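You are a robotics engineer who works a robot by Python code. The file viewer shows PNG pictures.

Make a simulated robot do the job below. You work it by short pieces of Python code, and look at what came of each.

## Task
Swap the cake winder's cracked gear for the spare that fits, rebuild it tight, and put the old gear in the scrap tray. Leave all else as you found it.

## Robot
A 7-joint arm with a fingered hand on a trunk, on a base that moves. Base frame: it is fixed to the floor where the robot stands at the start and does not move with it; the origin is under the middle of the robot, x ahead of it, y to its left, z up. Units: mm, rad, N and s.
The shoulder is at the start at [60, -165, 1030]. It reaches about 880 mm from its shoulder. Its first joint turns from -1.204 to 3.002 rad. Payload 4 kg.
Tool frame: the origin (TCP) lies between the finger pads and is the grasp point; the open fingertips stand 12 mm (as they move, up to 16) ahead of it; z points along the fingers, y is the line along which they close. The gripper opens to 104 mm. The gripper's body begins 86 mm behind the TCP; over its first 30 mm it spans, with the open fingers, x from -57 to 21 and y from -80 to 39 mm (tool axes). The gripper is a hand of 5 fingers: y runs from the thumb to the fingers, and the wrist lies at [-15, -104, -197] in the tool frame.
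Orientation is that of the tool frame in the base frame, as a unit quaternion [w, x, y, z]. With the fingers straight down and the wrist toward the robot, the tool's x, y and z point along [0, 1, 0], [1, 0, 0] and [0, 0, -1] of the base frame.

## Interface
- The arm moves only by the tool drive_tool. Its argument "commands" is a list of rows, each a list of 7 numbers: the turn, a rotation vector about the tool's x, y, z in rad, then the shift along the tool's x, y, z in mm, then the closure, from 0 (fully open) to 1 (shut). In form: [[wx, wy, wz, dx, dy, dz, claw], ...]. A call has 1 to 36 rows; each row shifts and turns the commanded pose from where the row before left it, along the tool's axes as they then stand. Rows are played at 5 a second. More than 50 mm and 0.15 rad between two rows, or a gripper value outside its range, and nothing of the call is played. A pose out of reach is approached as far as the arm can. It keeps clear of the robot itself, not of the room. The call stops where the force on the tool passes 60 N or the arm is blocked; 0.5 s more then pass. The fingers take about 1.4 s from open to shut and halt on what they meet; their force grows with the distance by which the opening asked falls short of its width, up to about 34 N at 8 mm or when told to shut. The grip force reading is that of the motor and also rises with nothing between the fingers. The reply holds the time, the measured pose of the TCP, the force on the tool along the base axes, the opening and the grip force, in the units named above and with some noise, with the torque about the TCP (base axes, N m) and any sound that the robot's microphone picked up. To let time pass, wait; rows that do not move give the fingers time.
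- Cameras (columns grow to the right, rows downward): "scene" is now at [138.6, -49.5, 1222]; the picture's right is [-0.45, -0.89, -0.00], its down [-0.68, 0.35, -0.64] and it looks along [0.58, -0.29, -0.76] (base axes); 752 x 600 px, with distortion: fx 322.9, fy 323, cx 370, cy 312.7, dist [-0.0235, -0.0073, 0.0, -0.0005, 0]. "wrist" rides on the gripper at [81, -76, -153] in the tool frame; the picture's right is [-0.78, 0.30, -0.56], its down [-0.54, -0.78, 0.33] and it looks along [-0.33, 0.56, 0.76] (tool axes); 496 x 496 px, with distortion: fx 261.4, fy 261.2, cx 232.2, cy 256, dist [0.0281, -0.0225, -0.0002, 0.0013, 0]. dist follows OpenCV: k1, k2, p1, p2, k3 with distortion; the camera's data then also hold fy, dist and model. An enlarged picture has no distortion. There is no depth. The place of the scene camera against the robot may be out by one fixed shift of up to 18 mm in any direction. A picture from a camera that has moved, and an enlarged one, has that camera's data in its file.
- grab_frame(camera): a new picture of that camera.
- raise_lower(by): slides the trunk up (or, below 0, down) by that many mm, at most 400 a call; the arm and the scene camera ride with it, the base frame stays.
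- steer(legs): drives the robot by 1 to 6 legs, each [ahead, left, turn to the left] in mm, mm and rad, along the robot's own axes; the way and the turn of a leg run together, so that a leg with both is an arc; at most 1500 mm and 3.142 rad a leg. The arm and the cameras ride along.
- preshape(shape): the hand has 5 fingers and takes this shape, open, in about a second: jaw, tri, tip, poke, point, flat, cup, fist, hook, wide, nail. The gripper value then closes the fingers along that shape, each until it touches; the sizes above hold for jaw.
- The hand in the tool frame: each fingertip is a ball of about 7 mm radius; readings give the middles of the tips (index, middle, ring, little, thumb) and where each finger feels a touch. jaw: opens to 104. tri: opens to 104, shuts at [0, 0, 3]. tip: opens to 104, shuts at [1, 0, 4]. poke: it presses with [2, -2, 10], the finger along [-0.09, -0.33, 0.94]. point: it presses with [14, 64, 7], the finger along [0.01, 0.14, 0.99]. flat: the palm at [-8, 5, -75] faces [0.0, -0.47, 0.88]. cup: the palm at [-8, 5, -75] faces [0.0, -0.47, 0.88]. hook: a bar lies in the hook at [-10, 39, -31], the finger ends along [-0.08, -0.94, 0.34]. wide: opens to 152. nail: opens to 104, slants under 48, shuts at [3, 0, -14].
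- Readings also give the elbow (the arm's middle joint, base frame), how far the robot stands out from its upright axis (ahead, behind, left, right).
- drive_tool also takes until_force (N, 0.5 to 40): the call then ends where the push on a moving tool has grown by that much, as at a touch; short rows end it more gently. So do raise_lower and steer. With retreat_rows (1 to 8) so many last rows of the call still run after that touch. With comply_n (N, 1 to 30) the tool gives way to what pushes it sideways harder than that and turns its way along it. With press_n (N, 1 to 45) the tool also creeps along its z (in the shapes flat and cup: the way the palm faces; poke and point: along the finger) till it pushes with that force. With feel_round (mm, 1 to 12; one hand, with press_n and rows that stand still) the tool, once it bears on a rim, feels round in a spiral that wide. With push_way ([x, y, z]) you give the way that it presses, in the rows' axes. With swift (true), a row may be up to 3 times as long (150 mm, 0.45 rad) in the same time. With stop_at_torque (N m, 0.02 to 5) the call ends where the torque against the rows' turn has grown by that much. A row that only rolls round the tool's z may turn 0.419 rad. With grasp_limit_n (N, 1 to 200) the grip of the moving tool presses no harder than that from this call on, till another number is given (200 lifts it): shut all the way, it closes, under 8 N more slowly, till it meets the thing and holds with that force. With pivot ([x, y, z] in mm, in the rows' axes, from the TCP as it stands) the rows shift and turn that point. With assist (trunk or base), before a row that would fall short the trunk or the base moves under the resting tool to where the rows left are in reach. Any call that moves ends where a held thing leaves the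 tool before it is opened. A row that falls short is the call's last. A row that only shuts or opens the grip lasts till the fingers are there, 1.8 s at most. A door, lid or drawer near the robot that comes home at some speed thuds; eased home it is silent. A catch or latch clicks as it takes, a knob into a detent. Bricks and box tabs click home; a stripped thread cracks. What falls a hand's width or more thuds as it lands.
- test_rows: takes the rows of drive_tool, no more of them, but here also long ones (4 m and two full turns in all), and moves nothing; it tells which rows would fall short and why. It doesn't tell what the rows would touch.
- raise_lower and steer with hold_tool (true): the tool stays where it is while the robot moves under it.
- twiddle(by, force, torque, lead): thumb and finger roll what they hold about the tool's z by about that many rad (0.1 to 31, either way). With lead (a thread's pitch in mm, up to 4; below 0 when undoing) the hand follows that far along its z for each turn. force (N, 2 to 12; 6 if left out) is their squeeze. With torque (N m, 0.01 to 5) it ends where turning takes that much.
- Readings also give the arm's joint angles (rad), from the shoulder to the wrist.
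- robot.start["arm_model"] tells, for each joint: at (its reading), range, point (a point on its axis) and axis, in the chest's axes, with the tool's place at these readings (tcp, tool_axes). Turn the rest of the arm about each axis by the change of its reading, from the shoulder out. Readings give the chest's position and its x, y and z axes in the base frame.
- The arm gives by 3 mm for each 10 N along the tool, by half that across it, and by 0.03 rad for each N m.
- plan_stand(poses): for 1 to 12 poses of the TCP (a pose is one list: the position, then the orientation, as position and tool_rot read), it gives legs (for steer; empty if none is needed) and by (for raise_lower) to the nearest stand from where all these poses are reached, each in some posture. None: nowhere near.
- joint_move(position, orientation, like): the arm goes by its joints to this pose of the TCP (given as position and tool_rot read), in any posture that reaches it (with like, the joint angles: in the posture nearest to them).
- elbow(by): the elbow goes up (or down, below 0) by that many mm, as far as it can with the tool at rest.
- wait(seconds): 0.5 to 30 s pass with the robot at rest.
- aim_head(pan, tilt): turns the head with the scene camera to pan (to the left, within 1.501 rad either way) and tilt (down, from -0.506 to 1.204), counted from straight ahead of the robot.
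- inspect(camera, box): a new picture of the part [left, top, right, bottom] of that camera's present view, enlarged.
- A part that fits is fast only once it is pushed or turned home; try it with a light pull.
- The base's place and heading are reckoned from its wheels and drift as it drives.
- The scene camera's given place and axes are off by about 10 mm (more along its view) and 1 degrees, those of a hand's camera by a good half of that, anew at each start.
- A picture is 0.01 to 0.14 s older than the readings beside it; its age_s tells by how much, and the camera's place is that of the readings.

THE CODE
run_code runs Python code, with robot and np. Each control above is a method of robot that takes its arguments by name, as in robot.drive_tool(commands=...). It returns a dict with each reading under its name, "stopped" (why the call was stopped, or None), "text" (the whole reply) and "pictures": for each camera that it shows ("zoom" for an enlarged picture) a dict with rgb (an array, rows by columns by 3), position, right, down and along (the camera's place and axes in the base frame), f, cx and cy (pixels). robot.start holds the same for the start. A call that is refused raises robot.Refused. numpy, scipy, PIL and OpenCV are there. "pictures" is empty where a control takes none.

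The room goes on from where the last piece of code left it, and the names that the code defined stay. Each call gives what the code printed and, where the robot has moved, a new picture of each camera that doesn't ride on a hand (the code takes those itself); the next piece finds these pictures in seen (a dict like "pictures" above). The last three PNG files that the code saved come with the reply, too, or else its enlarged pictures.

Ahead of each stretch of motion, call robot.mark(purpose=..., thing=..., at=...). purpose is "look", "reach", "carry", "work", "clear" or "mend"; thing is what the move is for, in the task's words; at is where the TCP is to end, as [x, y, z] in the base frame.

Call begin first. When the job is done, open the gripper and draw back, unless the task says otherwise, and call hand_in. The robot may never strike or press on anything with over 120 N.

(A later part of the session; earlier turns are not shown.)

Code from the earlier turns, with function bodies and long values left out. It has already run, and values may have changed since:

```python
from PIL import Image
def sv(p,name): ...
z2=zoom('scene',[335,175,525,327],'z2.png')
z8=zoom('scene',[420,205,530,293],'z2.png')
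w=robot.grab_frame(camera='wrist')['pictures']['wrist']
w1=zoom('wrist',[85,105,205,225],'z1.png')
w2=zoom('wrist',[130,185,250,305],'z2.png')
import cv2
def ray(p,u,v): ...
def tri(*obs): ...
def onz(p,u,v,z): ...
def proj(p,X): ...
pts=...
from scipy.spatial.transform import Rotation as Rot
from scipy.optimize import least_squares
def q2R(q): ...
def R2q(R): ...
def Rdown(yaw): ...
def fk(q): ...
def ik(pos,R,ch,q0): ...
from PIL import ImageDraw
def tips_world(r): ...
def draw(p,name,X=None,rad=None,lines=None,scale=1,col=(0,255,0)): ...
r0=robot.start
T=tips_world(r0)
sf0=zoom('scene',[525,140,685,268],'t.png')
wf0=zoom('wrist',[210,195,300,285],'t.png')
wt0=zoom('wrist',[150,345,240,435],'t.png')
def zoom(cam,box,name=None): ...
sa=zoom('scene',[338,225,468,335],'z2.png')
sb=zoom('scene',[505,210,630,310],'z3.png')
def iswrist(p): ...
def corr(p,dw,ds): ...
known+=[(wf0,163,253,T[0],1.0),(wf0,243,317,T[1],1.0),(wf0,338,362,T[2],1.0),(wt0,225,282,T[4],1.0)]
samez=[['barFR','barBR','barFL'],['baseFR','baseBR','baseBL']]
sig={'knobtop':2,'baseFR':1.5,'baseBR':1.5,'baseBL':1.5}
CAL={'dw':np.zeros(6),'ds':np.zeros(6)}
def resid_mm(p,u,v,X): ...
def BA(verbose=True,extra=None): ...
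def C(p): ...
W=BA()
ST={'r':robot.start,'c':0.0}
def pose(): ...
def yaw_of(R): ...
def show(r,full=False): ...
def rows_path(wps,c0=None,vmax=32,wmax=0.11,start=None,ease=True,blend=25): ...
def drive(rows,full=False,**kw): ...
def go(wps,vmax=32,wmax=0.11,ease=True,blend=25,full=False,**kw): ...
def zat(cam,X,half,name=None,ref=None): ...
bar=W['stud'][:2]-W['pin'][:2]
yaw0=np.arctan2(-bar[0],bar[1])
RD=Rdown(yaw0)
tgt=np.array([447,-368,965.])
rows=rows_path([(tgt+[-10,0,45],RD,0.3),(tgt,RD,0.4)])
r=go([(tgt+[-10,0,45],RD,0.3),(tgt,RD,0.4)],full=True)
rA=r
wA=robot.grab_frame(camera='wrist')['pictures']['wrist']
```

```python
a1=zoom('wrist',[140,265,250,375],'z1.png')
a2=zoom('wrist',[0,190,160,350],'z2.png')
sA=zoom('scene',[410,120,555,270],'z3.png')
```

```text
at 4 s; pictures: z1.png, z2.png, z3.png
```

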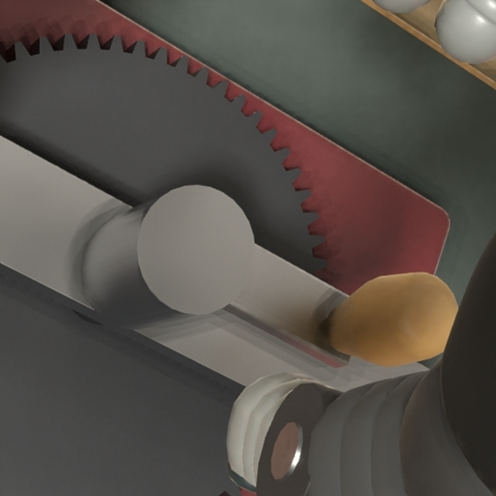

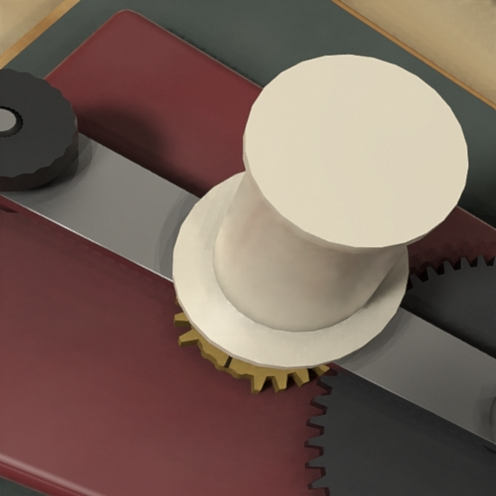

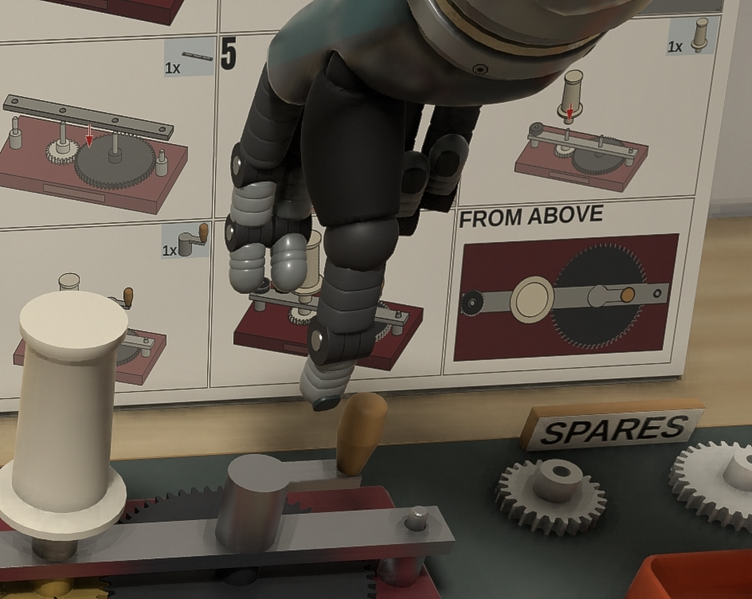

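```python
from scipy.ndimage import map_coordinates, gaussian_filter
def circ_pts(X,r,n=72,a0=0,a1=360):
    a=np.radians(np.linspace(a0,a1,n)); return np.array(X,float)+np.stack([r*np.cos(a),r*np.sin(a),0*a],1)
def circ(p,uv,z,r,search=6,name=None,sign=0,arcs=None,fixr=False):
    pc=C(p); X=onz(pc,uv[0],uv[1],z).astype(float)
    img=np.stack([gaussian_filter(p['rgb'][:,:,i].astype(float),0.8) for i in range(3)],2)
    for it,sr in enumerate([search,search*0.6,max(2,search*0.35)]):
        ang=np.arange(0,360,3.)
        if arcs: ang=np.array([a for a in ang if any(((a-l)%360)<=((h-l)%360) for l,h in arcs)])
        E=[]
        for a in np.radians(ang):
            e=np.array([np.cos(a),np.sin(a),0]); t=np.array([-e[1],e[0],0])
            q=proj(pc,X+r*e)[0]; tt=proj(pc,X+r*e+t*0.1)[0]-q; n=np.array([tt[1],-tt[0]]); n/=np.linalg.norm(n)
            if n@(q-proj(pc,X)[0])<0: n=-n
            s=np.arange(-sr,sr+.01,0.25); uvs=q+s[:,None]*n
            if uvs.min()<1 or uvs[:,0].max()>img.shape[1]-2 or uvs[:,1].max()>img.shape[0]-2: continue
            pr=np.stack([map_coordinates(img[:,:,i],[uvs[:,1],uvs[:,0]],order=1) for i in range(3)],1)
            g=pr[4:]-pr[:-4]; m=np.linalg.norm(g,axis=1)
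            if sign: m=m*(np.sign(g.sum(1))==sign)
            k=m.argmax()
            if m[k]>3 and 0<k<len(m)-1:
                o,d=ray(pc,*uvs[k+2]); E.append(o+d*(z-o[2])/d[2])
        E=np.array(E)
        s=least_squares(lambda x:np.hypot(E[:,0]-x[0],E[:,1]-x[1])-(r if fixr else x[2]),[X[0],X[1],r],loss='cauchy',f_scale=0.15)
        X=np.array([s.x[0],s.x[1],z]); r=r if fixr else s.x[2]
    u,v=proj(pc,X)[0]
    print('circle',X.round(1),'r %.2f'%r,'uv',round(u,1),round(v,1),'inl',(np.abs(s.fun)<0.3).sum(),'/',len(E))
    if name: draw(pc,name,X,lines=[circ_pts(X,r)])
    return (p,u,v)
pts['cranktop']=[circ(z8,(229,225),893,11.5),circ(w2,(258,124),893,11.5),circ(a1,(196,249),893,11.5)]
pts['spooltop']=[circ(z2,(281,97),968,19),circ(w1,(380,99),968,19),circ(a2,(356,150),968,19)]
pts['stud'].append((a2,3,120)); 
pts['baseBL'].append((a2,127,9)); pts['baseBR'].append((a1,450,212))
sig['cranktop']=sig['spooltop']=0.2
TA=tips_world(rA)
known+=[(sA,246,277,TA[0],1.0),(sA,289,277,TA[1],1.0),(sA,323,388,TA[4],1.0)]
W=BA()
draw(C(sA),'z1.png',TA,7,scale=1.5)
wfA=zoom('wrist',[200,215,290,305]); draw(C(wfA),'z2.png',TA,7); draw(C(a1),'z3.png',TA,7)
```

```text
circle [ 447.2 -368.7  893. ] r 12.93 uv 229.8 224.7 inl 102 / 103
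circle [ 447.4 -368.7  893. ] r 13.01 uv 259.1 123.5 inl 102 / 103
circle [ 447.4 -369.7  893. ] r 12.91 uv 197.4 248.0 inl 100 / 100
circle [ 480.6 -292.2  968. ] r 19.97 uv 280.3 95.0 inl 117 / 120
circle [ 480.1 -291.5  968. ] r 19.93 uv 382.0 98.1 inl 120 / 120
circle [ 479.8 -292.8  968. ] r 19.81 uv 364.3 147.6 inl 117 / 117
dw [ 4.132 -3.02  -0.021] [-0.323  0.189  0.203] [0.874 0.777 1.234] 
ds [ 3.7    8.671 -5.978] [-0.24   0.248  1.099] [2.141 2.054 1.735] cost 14.181417290970787
stud [ 511.8 -221.5  875.8] [1.2 1.  1.1] [0.1, 0.2, 0.2]
spooltop [ 481.  -291.2  969. ] [0.9 0.8 0.8] [0.1, 0.1, 0.0]
cranktop [ 447.4 -368.4  893.5] [0.6 0.7 0.8] [0.1, 0.1, 0.0]
pin [ 417.5 -438.5  867.4] [0.9 1.  1.3] [0.1, 0.1]
barFR [ 400.5 -446.7  859.6] [0.8 1.  1.2] [0.1, 0.1]
barBR [ 422.2 -456.5  859.7] [0.9 1.  1.2] [0.2, 0.2]
barFL [ 507.  -203.9  859.6] [1.4 1.  1.2] [0.1, 0.0]
knobtop [ 432.6 -403.5  924.9] [3.8 3.1 4. ] [0.0, 0.0]
spare1 [ 440.7 -567.   826.9] [1.8 2.  2.4] [0.1, 0.1]
baseFR [ 349.1 -424.   829.4] [1.6 2.  2.5] [1.5, 1.1]
baseBR [ 472.5 -478.7  828.8] [1.6 1.9 2.3] [0.8, 0.5, 0.6]
baseBL [ 578.9 -233.6  828.5] [2.4 1.2 2.3] [0.9, 0.4, 0.4]
matBL [ 643.4 -241.8  806.6] [2.3 1.  2.1] [0.1, 0.1]
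crackend [ 461.  -281.7  838.9] [1.1 1.  1.3] [0.2, 0.2]
known [[1.3, 0.9], [0.5, -0.3], [-1.1, -0.2], [-1.6, 0.6], [-1.0, 1.6], [0.1, -0.0], [0.2, 1.2], [1.3, -0.9], [-1.0, 0.2], [-0.5, -1.2], [-1.4, -1.5]]
at 4 s; pictures: z1.png, z2.png, z3.png
```

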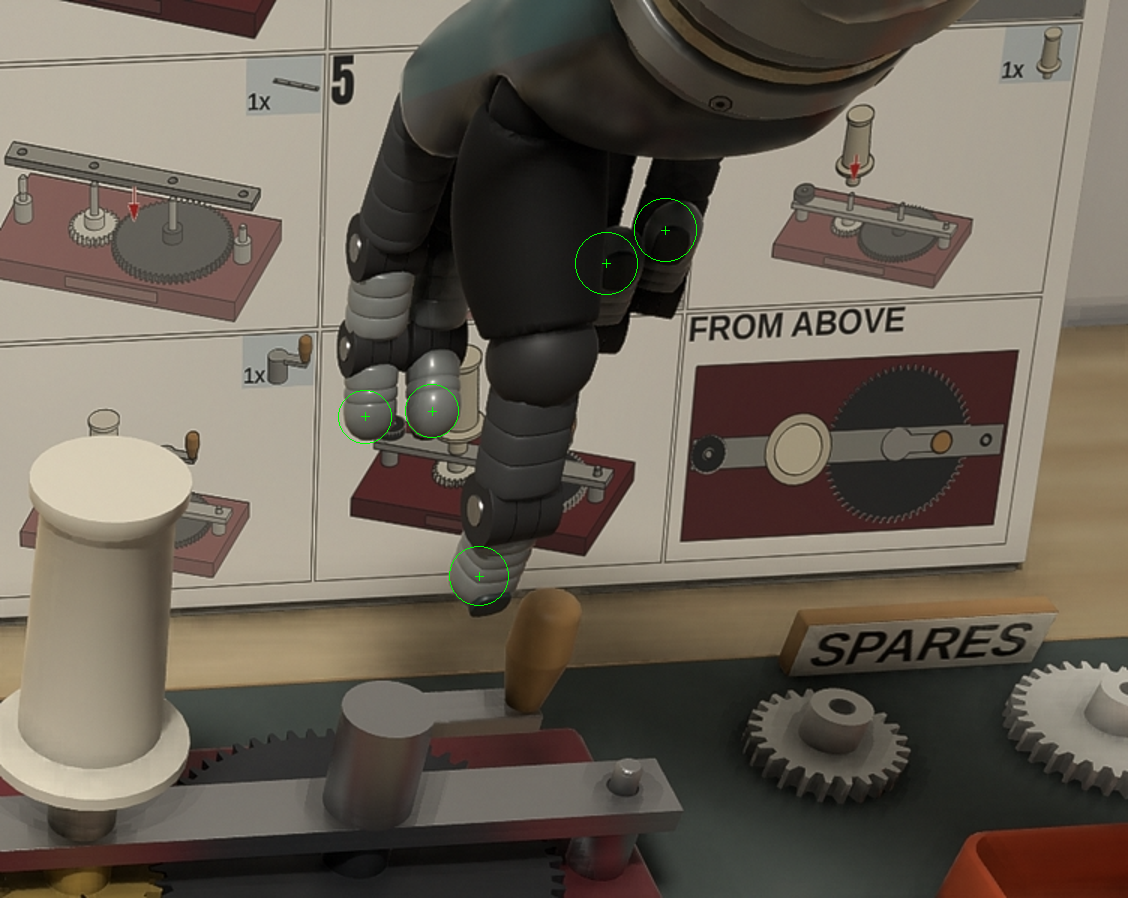

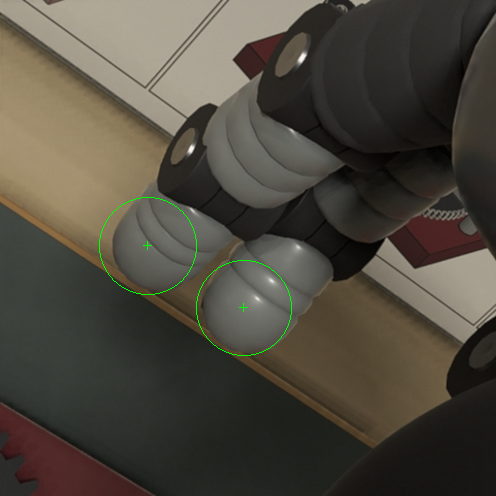

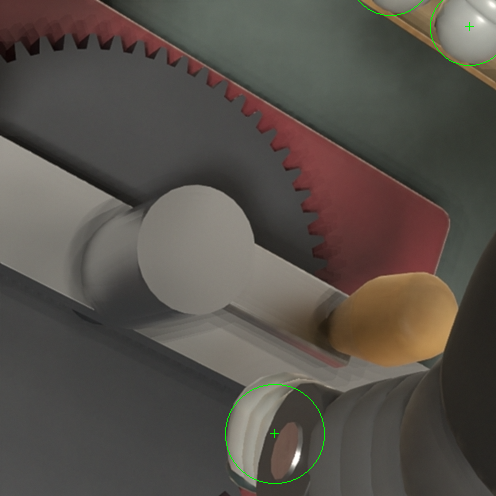

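```python
known+=[(wfA,156,246,TA[0],0.7),(wfA,246,310,TA[1],0.7),(a1,273,430,TA[4],0.8)]
W=BA(False)
bar=W['stud'][:2]-W['pin'][:2]; yaw0=np.arctan2(-bar[0],bar[1]); RD=Rdown(yaw0); print(np.degrees(yaw0),np.linalg.norm(bar))
U=RD[:,0].copy(); V=RD[:,1].copy(); O=np.array([*W['cranktop'][:2],0])
def uv(X): d=np.array(X)-O; return np.array([d@U,d@V,X[2]]).round(1)
def XYZ(u,v,z): return O+u*U+v*V+np.array([0,0,z])
for k in W: print(k,W[k].round(1),uv(W[k]))
def ortho(p,z,ur,vr,s=2,name=None,grid=50):
    pc=C(p); us=np.arange(ur[1],ur[0],-1/s); vs=np.arange(vr[1],vr[0],-1/s)
    UU,VV=np.meshgrid(us,vs); X=O+UU.reshape(-1,1)*U+VV.reshape(-1,1)*V+[0,0,z]
    q=proj(pc,X).reshape(*UU.shape,2).astype(np.float32)
    im=cv2.remap(np.asarray(p['rgb']).astype(np.uint8),q[...,0],q[...,1],cv2.INTER_CUBIC)
    if name:
        I=Image.fromarray(im); d=ImageDraw.Draw(I)
        if grid:
          for a in range(int(np.ceil(ur[0]/grid))*grid,int(ur[1])+1,grid):
            x=(ur[1]-a)*s; d.line([x,0,x,I.height],fill=(0,255,255)); d.text((x+2,2),str(a),fill=(255,255,0))
          for a in range(int(np.ceil(vr[0]/grid))*grid,int(vr[1])+1,grid):
            y=(vr[1]-a)*s; d.line([0,y,I.width,y],fill=(0,255,255)); d.text((2,y+2),str(a),fill=(255,255,0))
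        I.save(name)
    return im
sM=zoom('scene',[250,120,690,380])
ortho(sM,806.6,(-360,340),(-180,240),s=1.8,name='z1.png');
sS=zoom('scene',[500,200,610,288],'z2.png')
```

```text
-23.43228860709442 236.69488920481777
stud [ 511.5 -221.1  876. ] [160.5   0.5 876. ]
spooltop [ 480.7 -290.8  969.2] [ 84.3  -0.1 969.2]
cranktop [ 447.2 -368.1  893.7] [  0.    0.  893.7]
pin [ 417.4 -438.3  867.5] [-76.2   0.5 867.5]
barFR [ 400.5 -446.5  859.8] [-90.5 -11.8 859.8]
barBR [ 422.2 -456.3  859.8] [-90.9  12.1 859.8]
barFL [ 506.6 -203.5  859.8] [174.7 -11.  859.8]
knobtop [ 432.5 -403.2  925.1] [-38.1   0.4 925.1]
spare1 [ 440.8 -567.   827.1] [-185.    73.2  827.1]
baseFR [ 349.  -423.8  829.6] [-90.2 -68.  829.6]
baseBR [ 472.5 -478.5  828.9] [-91.2  67.  828.9]
baseBL [ 578.6 -233.2  828.6] [176.   66.9 828.6]
matBL [ 643.1 -241.4  806.8] [194.2 129.3 806.8]
crackend [ 460.8 -281.4  839. ] [ 85.  -22.1 839. ]
at 4 s; pictures: z1.png, z2.png
```

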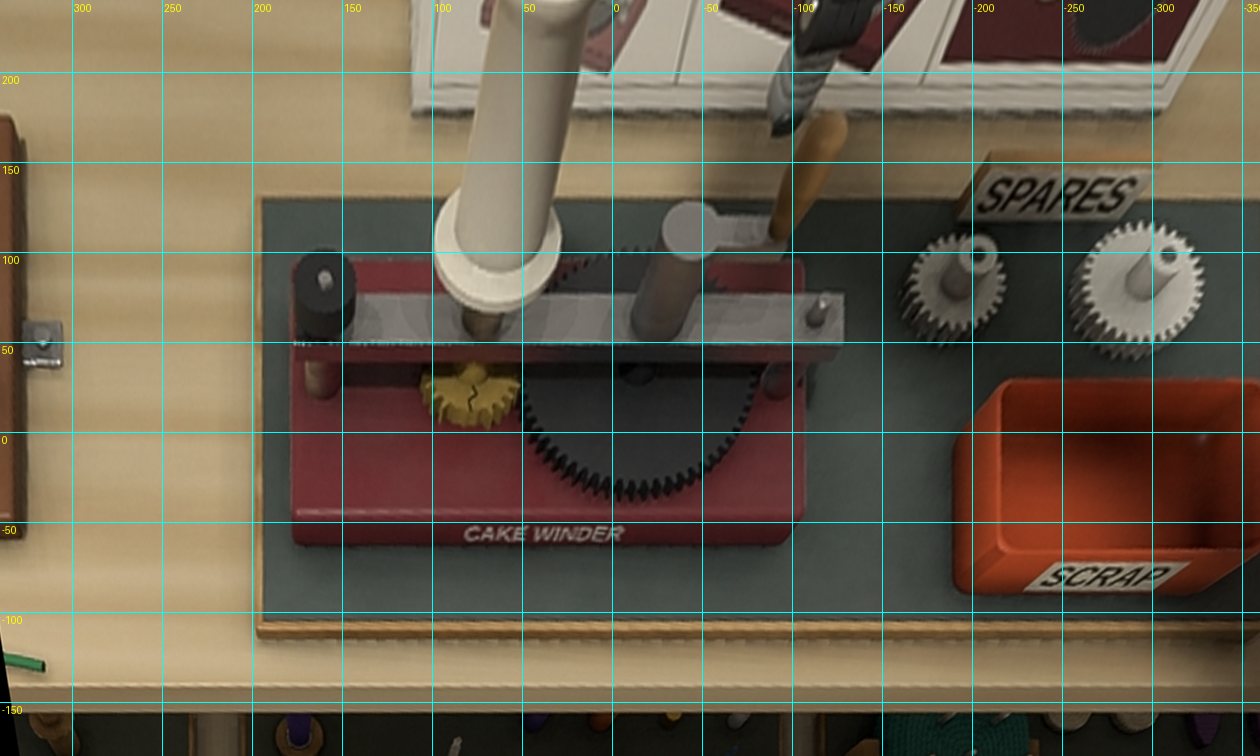

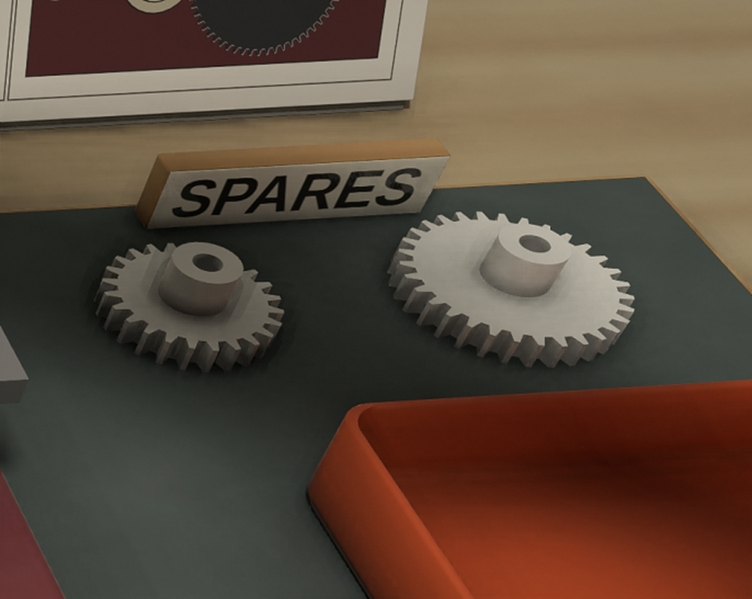

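```python
def cgap(g): return float(np.clip(1-g/104,0,1))
r=go([(XYZ(0,0,886),RD,cgap(46))],vmax=20)
print(uv(r['position']),r['fingertips'])
def look(X,hw=60,hs=55,n1='z1.png',n2='z2.png'):
    a=zat('wrist',X,hw,n1) if hw else None
    b=zat('scene',X,hs,n2) if hs else None
    return a,b
b1,b2=look(XYZ(-10,0,890),70,60)
```

```text
t 5.6 stop None pos [446.2, -368.6, 888.5] yaw -23.00 z [ 0.001 -0.009 -1.   ] F [0.5, 0.3, 0.7] M [-0.03, 0.03, 0.02] gap 45.9 ff 0.0
[ -0.8  -0.8 888.5] [[7.4, 30.1, 3.7], [-8.7, 30.1, 4.2], [-25.2, -6.6, -56.7], [-36.7, -7.6, -62.2], [-0.4, -29.6, 3.4]]
at 6 s; pictures: scene, z1.png, z2.png
```

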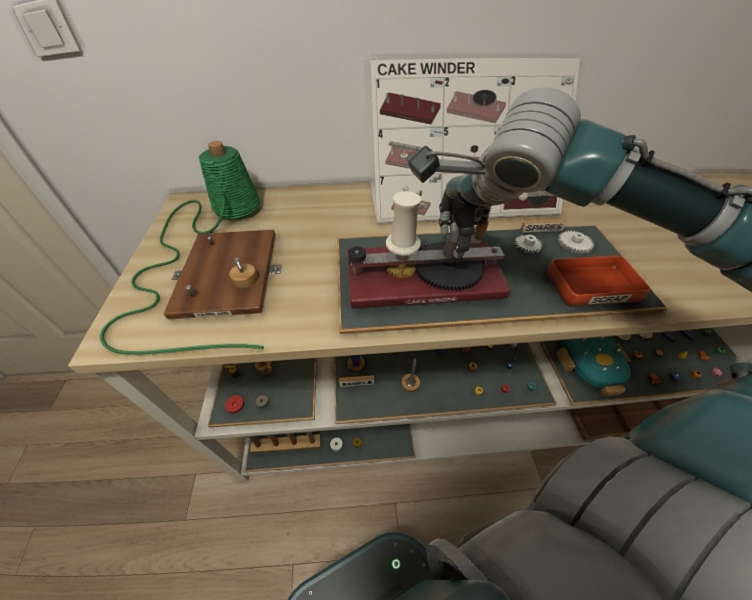

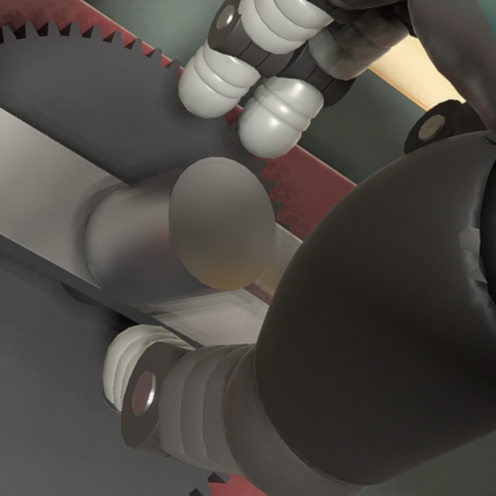

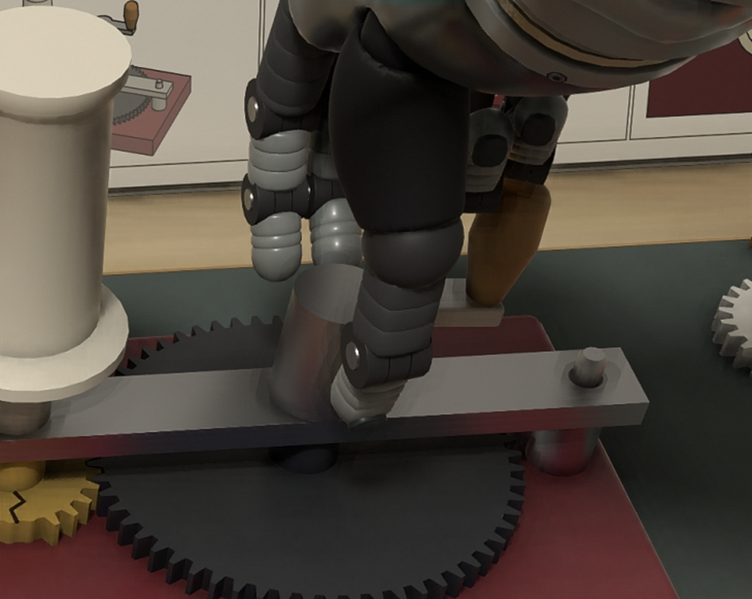

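```python
def camR(p):
    R=np.stack([p['right'],p['down'],p['along']],1).astype(float); U_,_,Vt=np.linalg.svd(R); return U_@Vt
mts=[]
for r_,p_ in [(r0,w),(rA,wA),(ST['r'],b1)]:
    R=q2R(r_['tool_rot']); pm=R.T@(p_['position']-np.array(r_['position'])); Rm=R.T@camR(p_); mts.append((pm,Rm)); print(pm,Rm.T.ravel())
print(b1['position'],robot.grab_frame(camera='wrist')['pictures']['wrist']['position'])
print(ST['r']['text'])
o=circ(b1,(222,223),893.7,13)
pts['cranktop'].append(o)
TB=tips_world(ST['r'])
draw(C(b1),'z1.png',TB,7,scale=1.5); draw(C(b2),'z2.png',TB,7,scale=1.5)
print(uv(onz(C(z8),568,342,859.8)), [uv(onz(C(z8),563,365,z)) for z in (850,851,852,853)])
```

```text
[  80.718  -77.582 -154.396] [-0.776  0.298 -0.556 -0.535 -0.777  0.331 -0.334  0.555  0.762]
[  77.917  -76.62  -154.241] [-0.778  0.298 -0.554 -0.535 -0.777  0.333 -0.331  0.555  0.763]
[  79.617  -74.902 -151.957] [-0.778  0.295 -0.555 -0.533 -0.777  0.334 -0.332  0.556  0.762]
[ 408.2 -264.7 1039.5] [ 408.2 -264.7 1039.5]
time_s: 5.6
position: [446.2, -368.6, 888.5]
tool_rot: [0.004, 0.834, 0.552, -0.002]
contact_force: [0.5, 0.3, 0.7]
moment: [-0.03, 0.03, 0.02]
finger_gap: 45.9
finger_force: 0.0
shape: tri
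fingertips: [[7.4, 30.1, 3.7], [-8.7, 30.1, 4.2], [-25.2, -6.6, -56.7], [-36.7, -7.6, -62.2], [-0.4, -29.6, 3.4]]
touch: [-, -, [-33.5, -0.1, -36.7], -, -]
joint angles: [-0.63, 1.553, 0.834, 2.197, 1.121, -1.403, 1.023]
elbow: [73.4, -504.9, 1026.8]
joints allow a turn about the tool's z of: [2.094, -3.665]
trunk travel left (down, up): [-525.0, 385.0]
robot x, y, heading: [-2.0, -1.4, -0.001]
stands out: [506.0, 240.0, 240.0, 576.0]
chest position: [0.8, -4.4, 1028.4]
chest axes: [[1.0, 0.0002, -0.0013], [-0.0002, 1.0, 0.0035], [0.0013, -0.0035, 1.0]]
head pan, tilt: [-0.469, 0.867]
circle [ 447.4 -368.8  893.7] r 12.89 uv 223.5 221.6 inl 100 / 102
[-90.3 -11.7 859.8] [array([-93. ,  -9.2, 850. ]), array([-92.3, -10.4, 851. ]), array([-91.6, -11.5, 852. ]), array([-90.8, -12.6, 853. ])]
at 6 s; pictures: z1.png, z2.png
```

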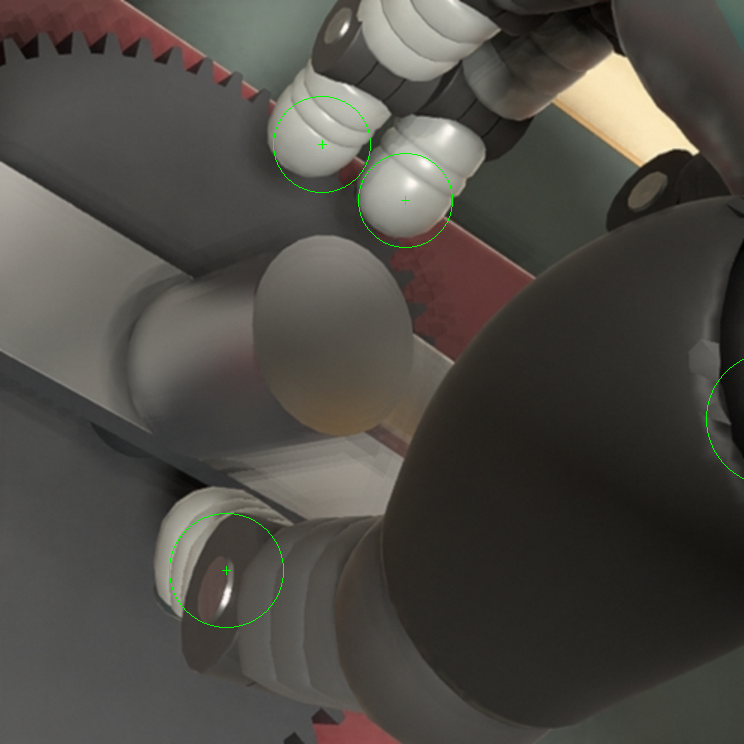

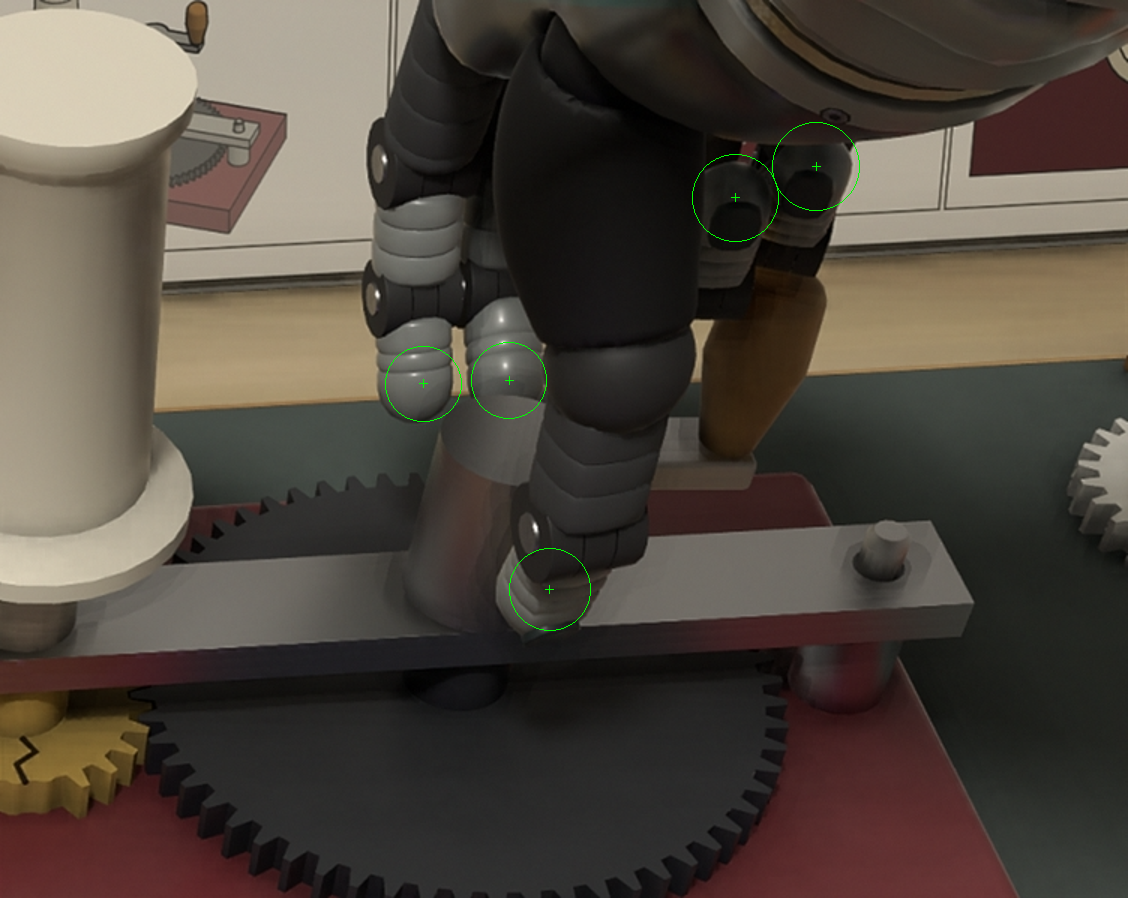

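```python
def hold(c,n=1): return [[0,0,0,0,0,0,float(c)]]*n
def mount():
    p=robot.grab_frame(camera='wrist')['pictures']['wrist']; P,R=pose()
    print('mount',(R.T@(p['position']-P)).round(1),'cam',p['position']); return p
def info():
    t=ST['r']['text'].split('\n'); print([l for l in t if not any(l.startswith(k) for k in ('time_s','position','tool_rot','contact_f','moment','finger_','shape','joint','elbow','trunk','robot x','stands','chest','head'))])
r=drive(hold(1.0),grasp_limit_n=22); info(); mount()
b1,b2=look(XYZ(-10,0,890),70,60)
```

```text
t 7.3 stop None pos [446.2, -368.9, 888.5] yaw -23.00 z [ 0.002 -0.006 -1.   ] F [0.8, 1.0, -0.6] M [-0.06, 0.0, 0.0] gap 19.0 ff 14.7
['mean force: [0.98, 1.22, 0.62]', 'fingertips: [[8.7, 13.9, 4.5], [-10.3, 13.5, 3.7], [-25.2, -6.6, -56.7], [-35.8, -7.7, -61.8], [0.6, -18.9, 2.7]]', 'touch: [[5.9, 9.7, 4.0], [-4.9, 9.5, 3.0], [-32.6, -1.5, -36.7], -, [0.3, -14.0, 2.1]]']
mount [  80.   -75.1 -151.8] cam [ 408.1 -265.  1039.6]
at 7 s; pictures: scene, z1.png, z2.png
```

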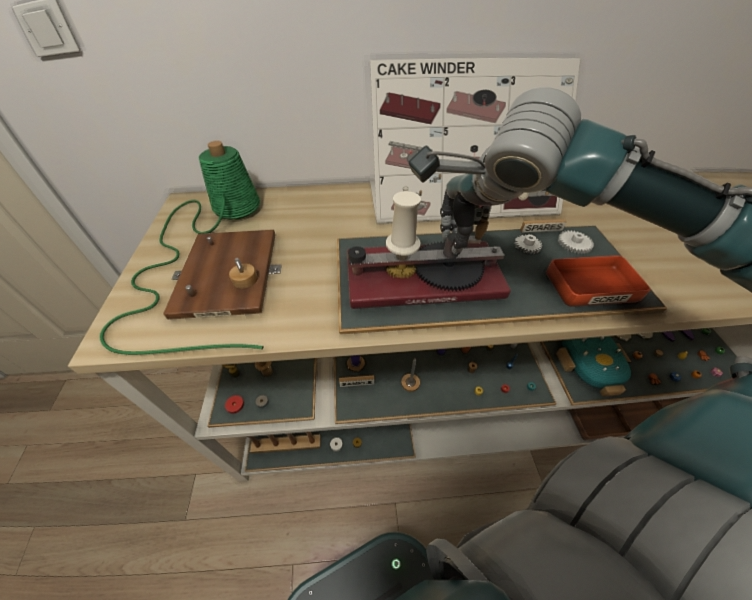

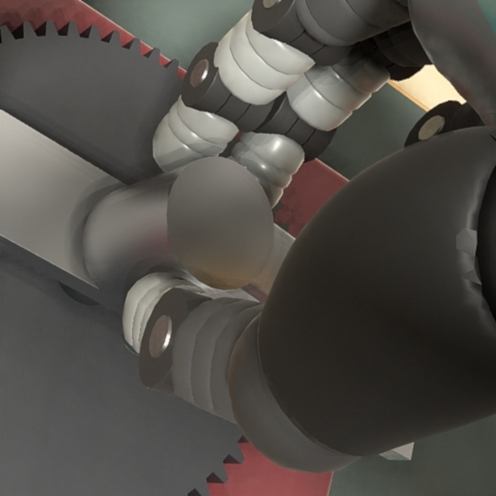

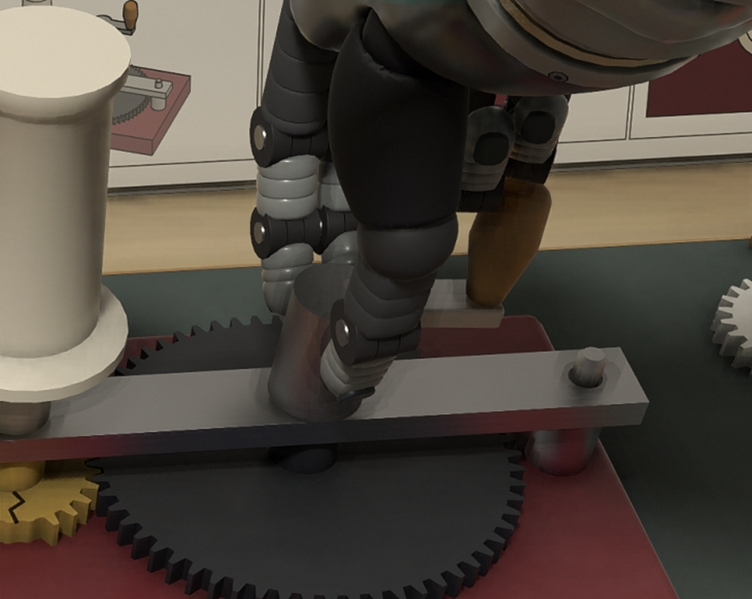

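```python
PM=np.array([81,-76,-153.]); RM=Rot.from_matrix(np.array([m[1] for m in mts])).mean().as_matrix()
def tcp_of(p):
    R=camR(p)@RM.T; return np.array(p['position'])-R@PM, R
def cpose():
    return tcp_of(robot.grab_frame(camera='wrist')['pictures']['wrist'])
def tipsw(p,tips):
    P,R=tcp_of(p); return P+np.array(tips)@R.T
tB=[[7.4, 30.1, 3.7], [-8.7, 30.1, 4.2], [-25.2, -6.6, -56.7], [-36.7, -7.6, -62.2], [-0.4, -29.6, 3.4]]
tB=np.array(tB); tB[0,0]=8.2
T=tipsw(w,r0['fingertips']); TA=tipsw(wA,rA['fingertips']); b1o=o[0]; TB=tipsw(b1o,tB)
known=[(sf0,146/1.5,331/1.5,T[0],1.2),(sf0,818/1.5,681/1.5,T[4],1.2),(sf0,222/1.5,311/1.5,T[1],1.5),(sf0,303/1.5,265/1.5,T[2],1.5),
(wf0,163,253,T[0],1.2),(wf0,243,317,T[1],1.2),(wf0,338,362,T[2],1.2),(wt0,225,282,T[4],1.2),
(sA,246,277,TA[0],1.0),(sA,289,277,TA[1],1.0),(sA,323,388,TA[4],1.2),(wfA,156,246,TA[0],0.7),(wfA,246,310,TA[1],0.7),(a1,273,430,TA[4],1.0),
(b1o,312/1.5,135/1.5,TB[0],0.7),(b1o,403/1.5,193/1.5,TB[1],0.7),(b1o,208/1.5,548/1.5,TB[4],1.2)]
P,R=tcp_of(b1); print('tcp',P,np.degrees(yaw_of(R)),R[:,2])
GR=[('cranktop',P+R@np.array([-0.5,-1.2,0]))]
pts['cranktop'].append(circ(b1,(220,222),893.7,13))
def extra(Wd): return np.concatenate([(Wd[k][:2]-X[:2])/0.5 for k,X in GR])
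W=BA(True,extra)
```

```text
tcp [ 446.655 -370.606  887.591] -23.10907304619162 [ 0.003 -0.008 -1.   ]
circle [ 447.4 -368.7  893.7] r 12.88 uv 221.7 221.0 inl 94 / 98
dw [ 5.5   -0.856 -0.115] [-0.158  0.259 -0.143] [0.51  0.42  0.881] 
ds [ 8.02   9.686 -4.94 ] [-0.09   0.174  0.796] [1.944 1.678 1.262] cost 14.93653824629896
stud [ 508.6 -223.6  877.6] [0.8 0.6 0.9] [0.1, 0.2, 0.3]
spooltop [ 478.4 -292.7  970.3] [0.5 0.5 0.6] [0.0, 0.0, 0.0]
cranktop [ 445.6 -370.1  895.2] [0.3 0.4 0.6] [0.1, 0.1, 0.2, 0.1, 0.0]
pin [ 416.3 -440.1  869.4] [0.8 0.8 1.2] [0.1, 0.1]
barFR [ 399.6 -448.4  861.5] [0.7 0.8 1. ] [0.1, 0.1]
barBR [ 421.2 -458.1  861.6] [0.7 0.8 1. ] [0.2, 0.2]
barFL [ 503.6 -206.1  861.5] [1.  0.6 1. ] [0.1, 0.0]
knobtop [ 431.1 -405.   926.6] [3.8 3.1 4. ] [0.0, 0.0]
spare1 [ 440.2 -568.2  829.4] [1.7 1.9 2.2] [0.0, 0.0]
baseFR [ 348.1 -426.   831.7] [1.6 1.9 2.4] [1.5, 1.0]
baseBR [ 471.2 -479.9  831.1] [1.5 1.8 2.2] [0.8, 0.5, 0.5]
baseBL [ 575.2 -235.4  830.8] [2.1 1.  2.2] [0.9, 0.5, 0.5]
matBL [ 639.4 -243.3  809.1] [1.9 0.6 1.8] [0.1, 0.1]
crackend [ 458.6 -283.8  840.8] [0.8 0.6 1.1] [0.3, 0.3]
known [[1.1, 0.8], [1.1, 0.1], [-1.2, -0.3], [-1.4, 0.5], [-1.7, 1.1], [-0.5, -0.3], [-0.4, 1.1], [-0.2, -0.5], [-0.4, 0.1], [0.2, -1.2], [-0.9, -1.6], [-0.3, -0.0], [0.6, -0.2], [0.9, 0.5], [-0.2, -0.6], [-0.9, -0.4], [1.0, 0.6]]
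at 7 s; pictures: none, as the robot has not moved
```

```python
def setframe():
    global yaw0,RD,U,V,O
    bar=W['stud'][:2]-W['pin'][:2]; yaw0=np.arctan2(-bar[0],bar[1]); RD=Rdown(yaw0)
    U=RD[:,0].copy(); V=RD[:,1].copy(); O=np.array([*W['cranktop'][:2],0])
setframe(); print(np.degrees(yaw0))
for k in W: print(k,uv(W[k]))
pose=cpose
def st():
    P,R=cpose(); print('  camTCP uvz',uv(P),'yaw %.2f'%np.degrees(yaw_of(R)-yaw0),'tilt(u,v) %.3f %.3f'%(R[:,2]@U,R[:,2]@V)); return P,R
G={}
G['crank']=st()
def rel(d,n,c=None,turn=0):
    """n equal rows for a base-frame shift d"""
    P,R=cpose(); c=ST['c'] if c is None else c
    s=R.T@np.array(d,float)/n
    return [[0,0,turn/n,float(s[0]),float(s[1]),float(s[2]),c] for i in range(n)]
robot.mark(purpose='work',thing='crank',at=(G['crank'][0]+[0,0,40]).round(0).tolist())
r=drive(rel([0,0,6],2)+rel([0,0,34],6),until_force=25); info(); st()
b1,b2=look(XYZ(-10,0,900),80,60)
```

```text
-23.08956994604882
stud [159.5   0.5 877.6]
spooltop [ 84.   -0.2 970.3]
cranktop [  0.    0.  895.2]
pin [-75.9   0.5 869.4]
barFR [-90.1 -11.6 861.5]
barBR [-90.6  12.1 861.6]
barFL [173.6 -10.9 861.5]
knobtop [-37.8   0.4 926.6]
spare1 [-184.4   72.7  829.4]
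baseFR [-89.7 -67.8 831.7]
baseBR [-91.   66.6 831.1]
baseBL [174.7  66.4 830.8]
matBL [192.7 128.6 809.1]
crackend [ 84.5 -21.9 840.8]
  camTCP uvz [ -0.1   1.2 887.6] yaw -0.02 tilt(u,v) -0.007 0.006
t 9.5 stop None pos [445.5, -370.2, 927.6] yaw -23.00 z [ 0.002 -0.003 -1.   ] F [-0.8, 0.2, 0.1] M [-0.03, 0.01, 0.02] gap 15.1 ff 22.4
['fingertips: [[8.7, 13.9, 4.5], [-10.9, 13.1, 2.7], [-24.8, -4.8, -64.5], [-36.7, -4.7, -69.9], [-0.7, -17.4, 2.8]]', 'touch: [[7.7, 10.1, 4.3], [-7.7, 10.3, 4.1], -, -, [0.2, -12.0, 2.6]]']
  camTCP uvz [ -1.3   0.2 928.6] yaw -0.08 tilt(u,v) -0.007 0.006
at 10 s; pictures: scene, z1.png, z2.png
```

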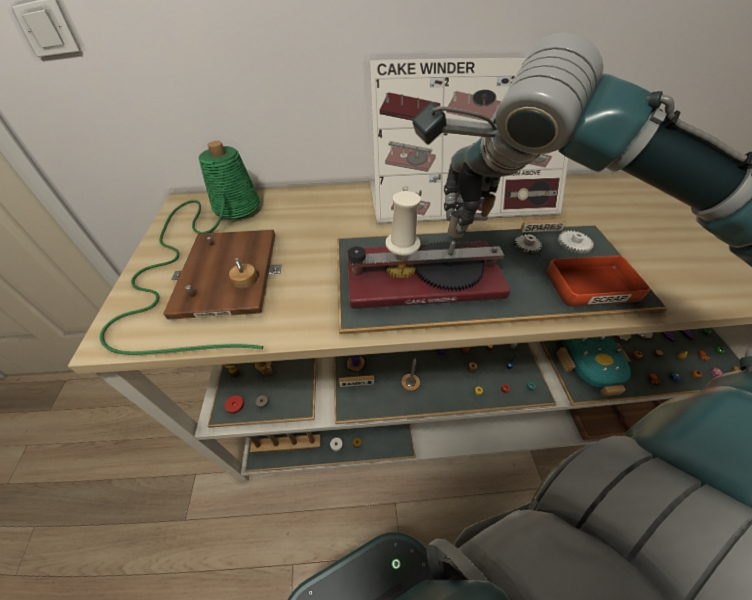

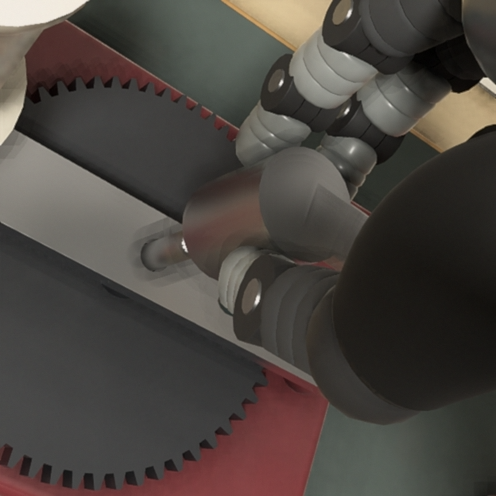

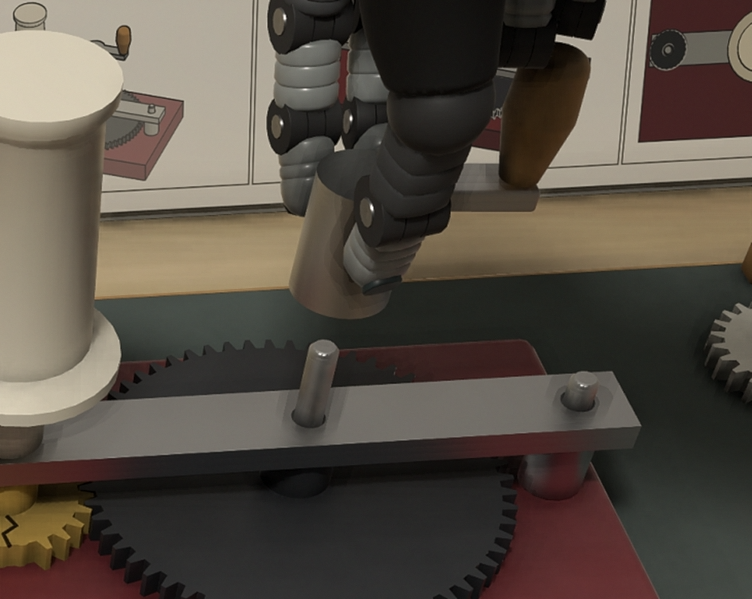

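```python
P,R=cpose()
c1=zat('wrist',P+[0,0,-10],42)
o1=circ(b1,(305,204),936,13,name=None)
for z in (878,880,882,884,886): print(z,uv(onz(C(b2),323,347,z)))
print('hole',uv(onz(C(b2),308,416,861.5)),uv(onz(C(b1),155,256,861.5)))
L=[circ_pts(XYZ(-1.3,-0.8,936),13),circ_pts(XYZ(-1.3,-0.8,903),13),circ_pts(XYZ(0,0,861.5),5)]
draw(C(c1),'z1.png',lines=L,scale=1.5); draw(C(b2),'z2.png',lines=L,scale=1.5)
```

```text
circle [ 446.  -373.4  936. ] r 12.91 uv 307.6 202.7 inl 70 / 79
878 [ -3.7  10.  878. ]
880 [ -2.7   7.5 880. ]
882 [ -1.7   5.  882. ]
884 [ -0.7   2.5 884. ]
886 [  0.3  -0.  886. ]
hole [ -0.4   1.1 861.5] [ -1.   -0.6 861.5]
at 10 s; pictures: z1.png, z2.png
```

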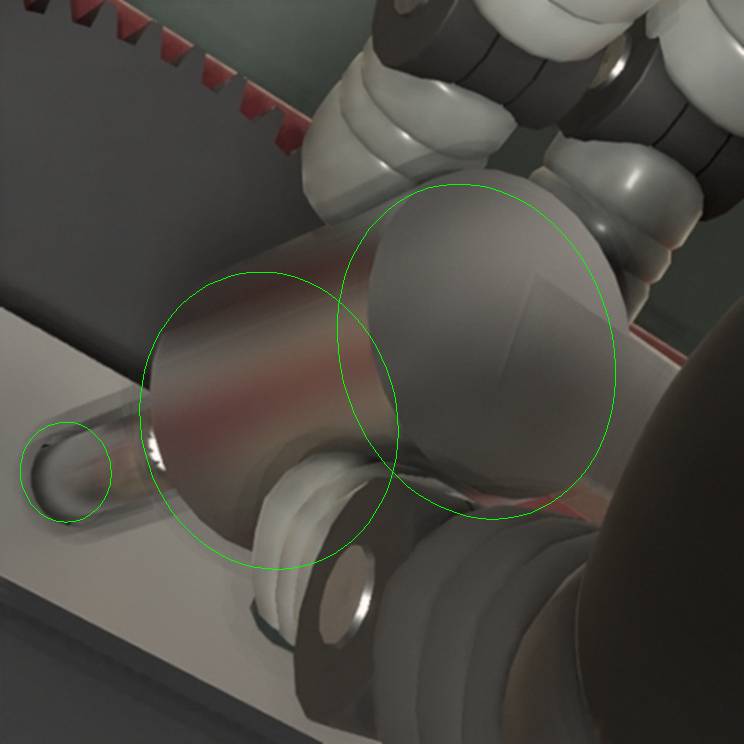

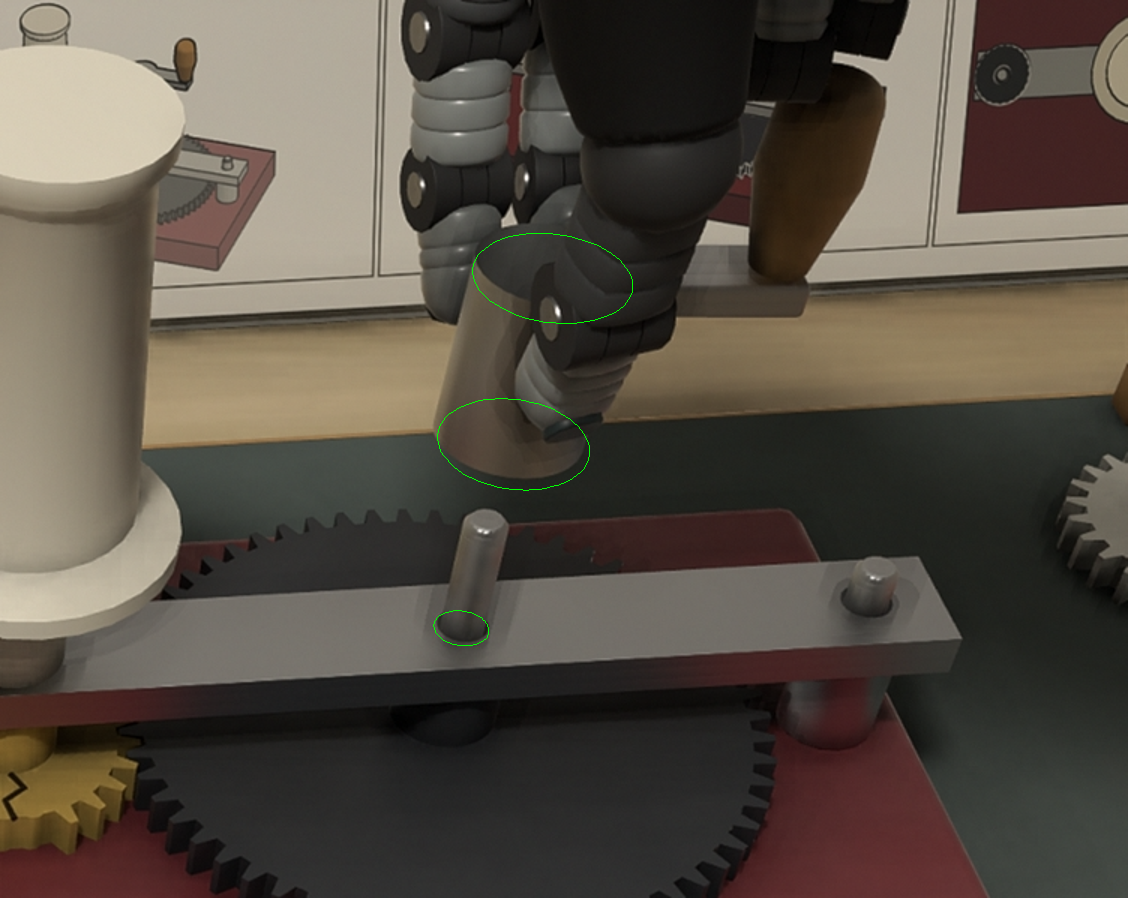

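```python
def go(wps,vmax=32,wmax=0.11,ease=True,blend=25,full=False,**kw):
    rows=rows_path(wps,vmax=vmax,wmax=wmax,ease=ease,blend=blend)
    t=robot.test_rows(commands=rows)['text']
    if not t.startswith('every row is in reach'): print(t); raise RuntimeError('reach')
    return drive(rows,full=full,**kw)
PK={'crank':XYZ(-130,-55,834)}
robot.mark(purpose='carry',thing='crank',at=PK['crank'].round(0).tolist())
r=go([(XYZ(-130,-55,915),RD,1.0),(XYZ(-130,-55,842),RD,1.0)],vmax=26,blend=30); st()
r=drive(rel([0,0,-14],7),until_force=2.5); info(); P,R=st()
b1,b2=look(P+[0,0,-5],70,55)
```

```text
t 12.1 stop None pos [344.1, -466.6, 841.7] yaw -23.51 z [-0.003  0.001 -1.   ] F [-0.2, -0.3, -1.3] M [-0.01, 0.0, 0.01] gap 16.4 ff 15.5
  camTCP uvz [-130.5  -56.4  842.1] yaw -0.49 tilt(u,v) -0.001 -0.001
t 13.7 stop stopped in row 6: the force on the tool changed by as much as was asked; the commanded pose now lies on the row's line, as far along as the tool got pos [343.2, -466.1, 835.9] yaw -23.51 z [-0.003  0.001 -1.   ] F [-0.2, -1.0, 0.5] M [-0.03, 0.01, -0.01] gap 16.4 ff 18.7
['fingertips: [[8.5, 13.9, 4.4], [-9.5, 14.1, 3.0], [-24.8, -4.8, -64.5], [-36.7, -4.7, -69.9], [-0.2, -17.8, 2.9]]', 'touch: [[6.0, 10.7, 4.5], [-6.8, 10.0, 2.3], -, -, [0.0, -12.8, 3.2]]', "stopped in row 6: the force on the tool changed by as much as was asked; the commanded pose now lies on the row's line, as far along as the tool got"]
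  camTCP uvz [-128.7  -55.5  836.5] yaw -0.53 tilt(u,v) -0.003 0.000
at 14 s; pictures: scene, z1.png, z2.png
```

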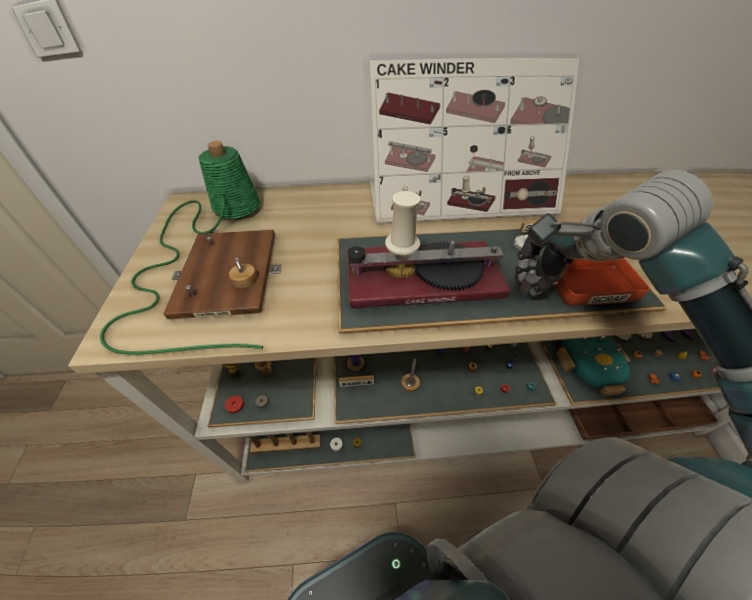

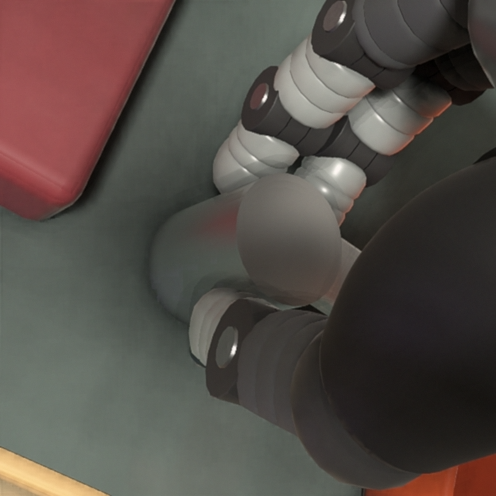

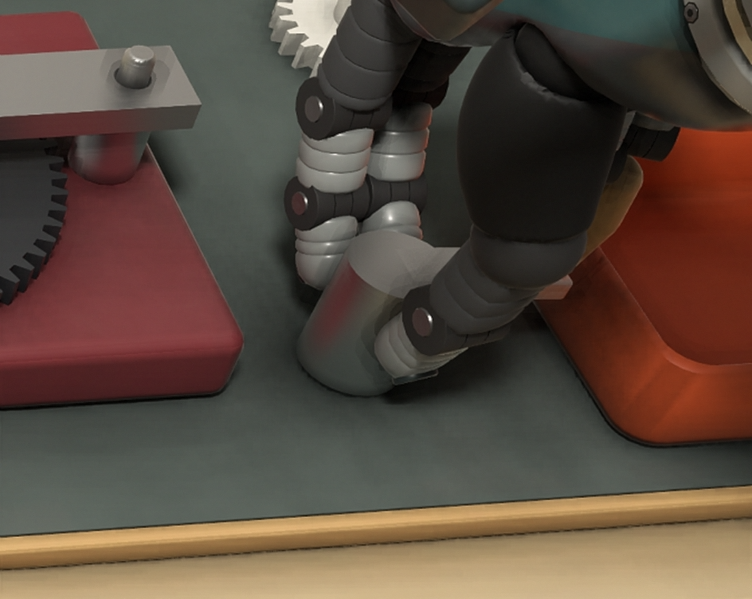

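```python
G['crank_park']=(P,R)
robot.mark(purpose='clear',thing='crank',at=(P+[0,0,60]).round(0).tolist())
r=drive(hold(0.69)); info(); P,R=st()
b1,b2=look(P+[0,0,-5],70,55)
```

```text
t 15.2 stop None pos [343.3, -466.1, 836.0] yaw -23.51 z [-0.003  0.001 -1.   ] F [-0.2, 0.0, 0.6] M [0.02, 0.0, -0.01] gap 31.6 ff 0.1
['mean force: [0.1, -0.14, 0.15]', 'fingertips: [[8.3, 23.1, 3.5], [-9.2, 23.6, 4.0], [-25.2, -6.6, -57.0], [-36.2, -7.5, -62.9], [-0.4, -24.5, 3.2]]']
  camTCP uvz [-128.6  -55.4  836.5] yaw -0.52 tilt(u,v) -0.003 0.000
at 15 s; pictures: scene, z1.png, z2.png
```

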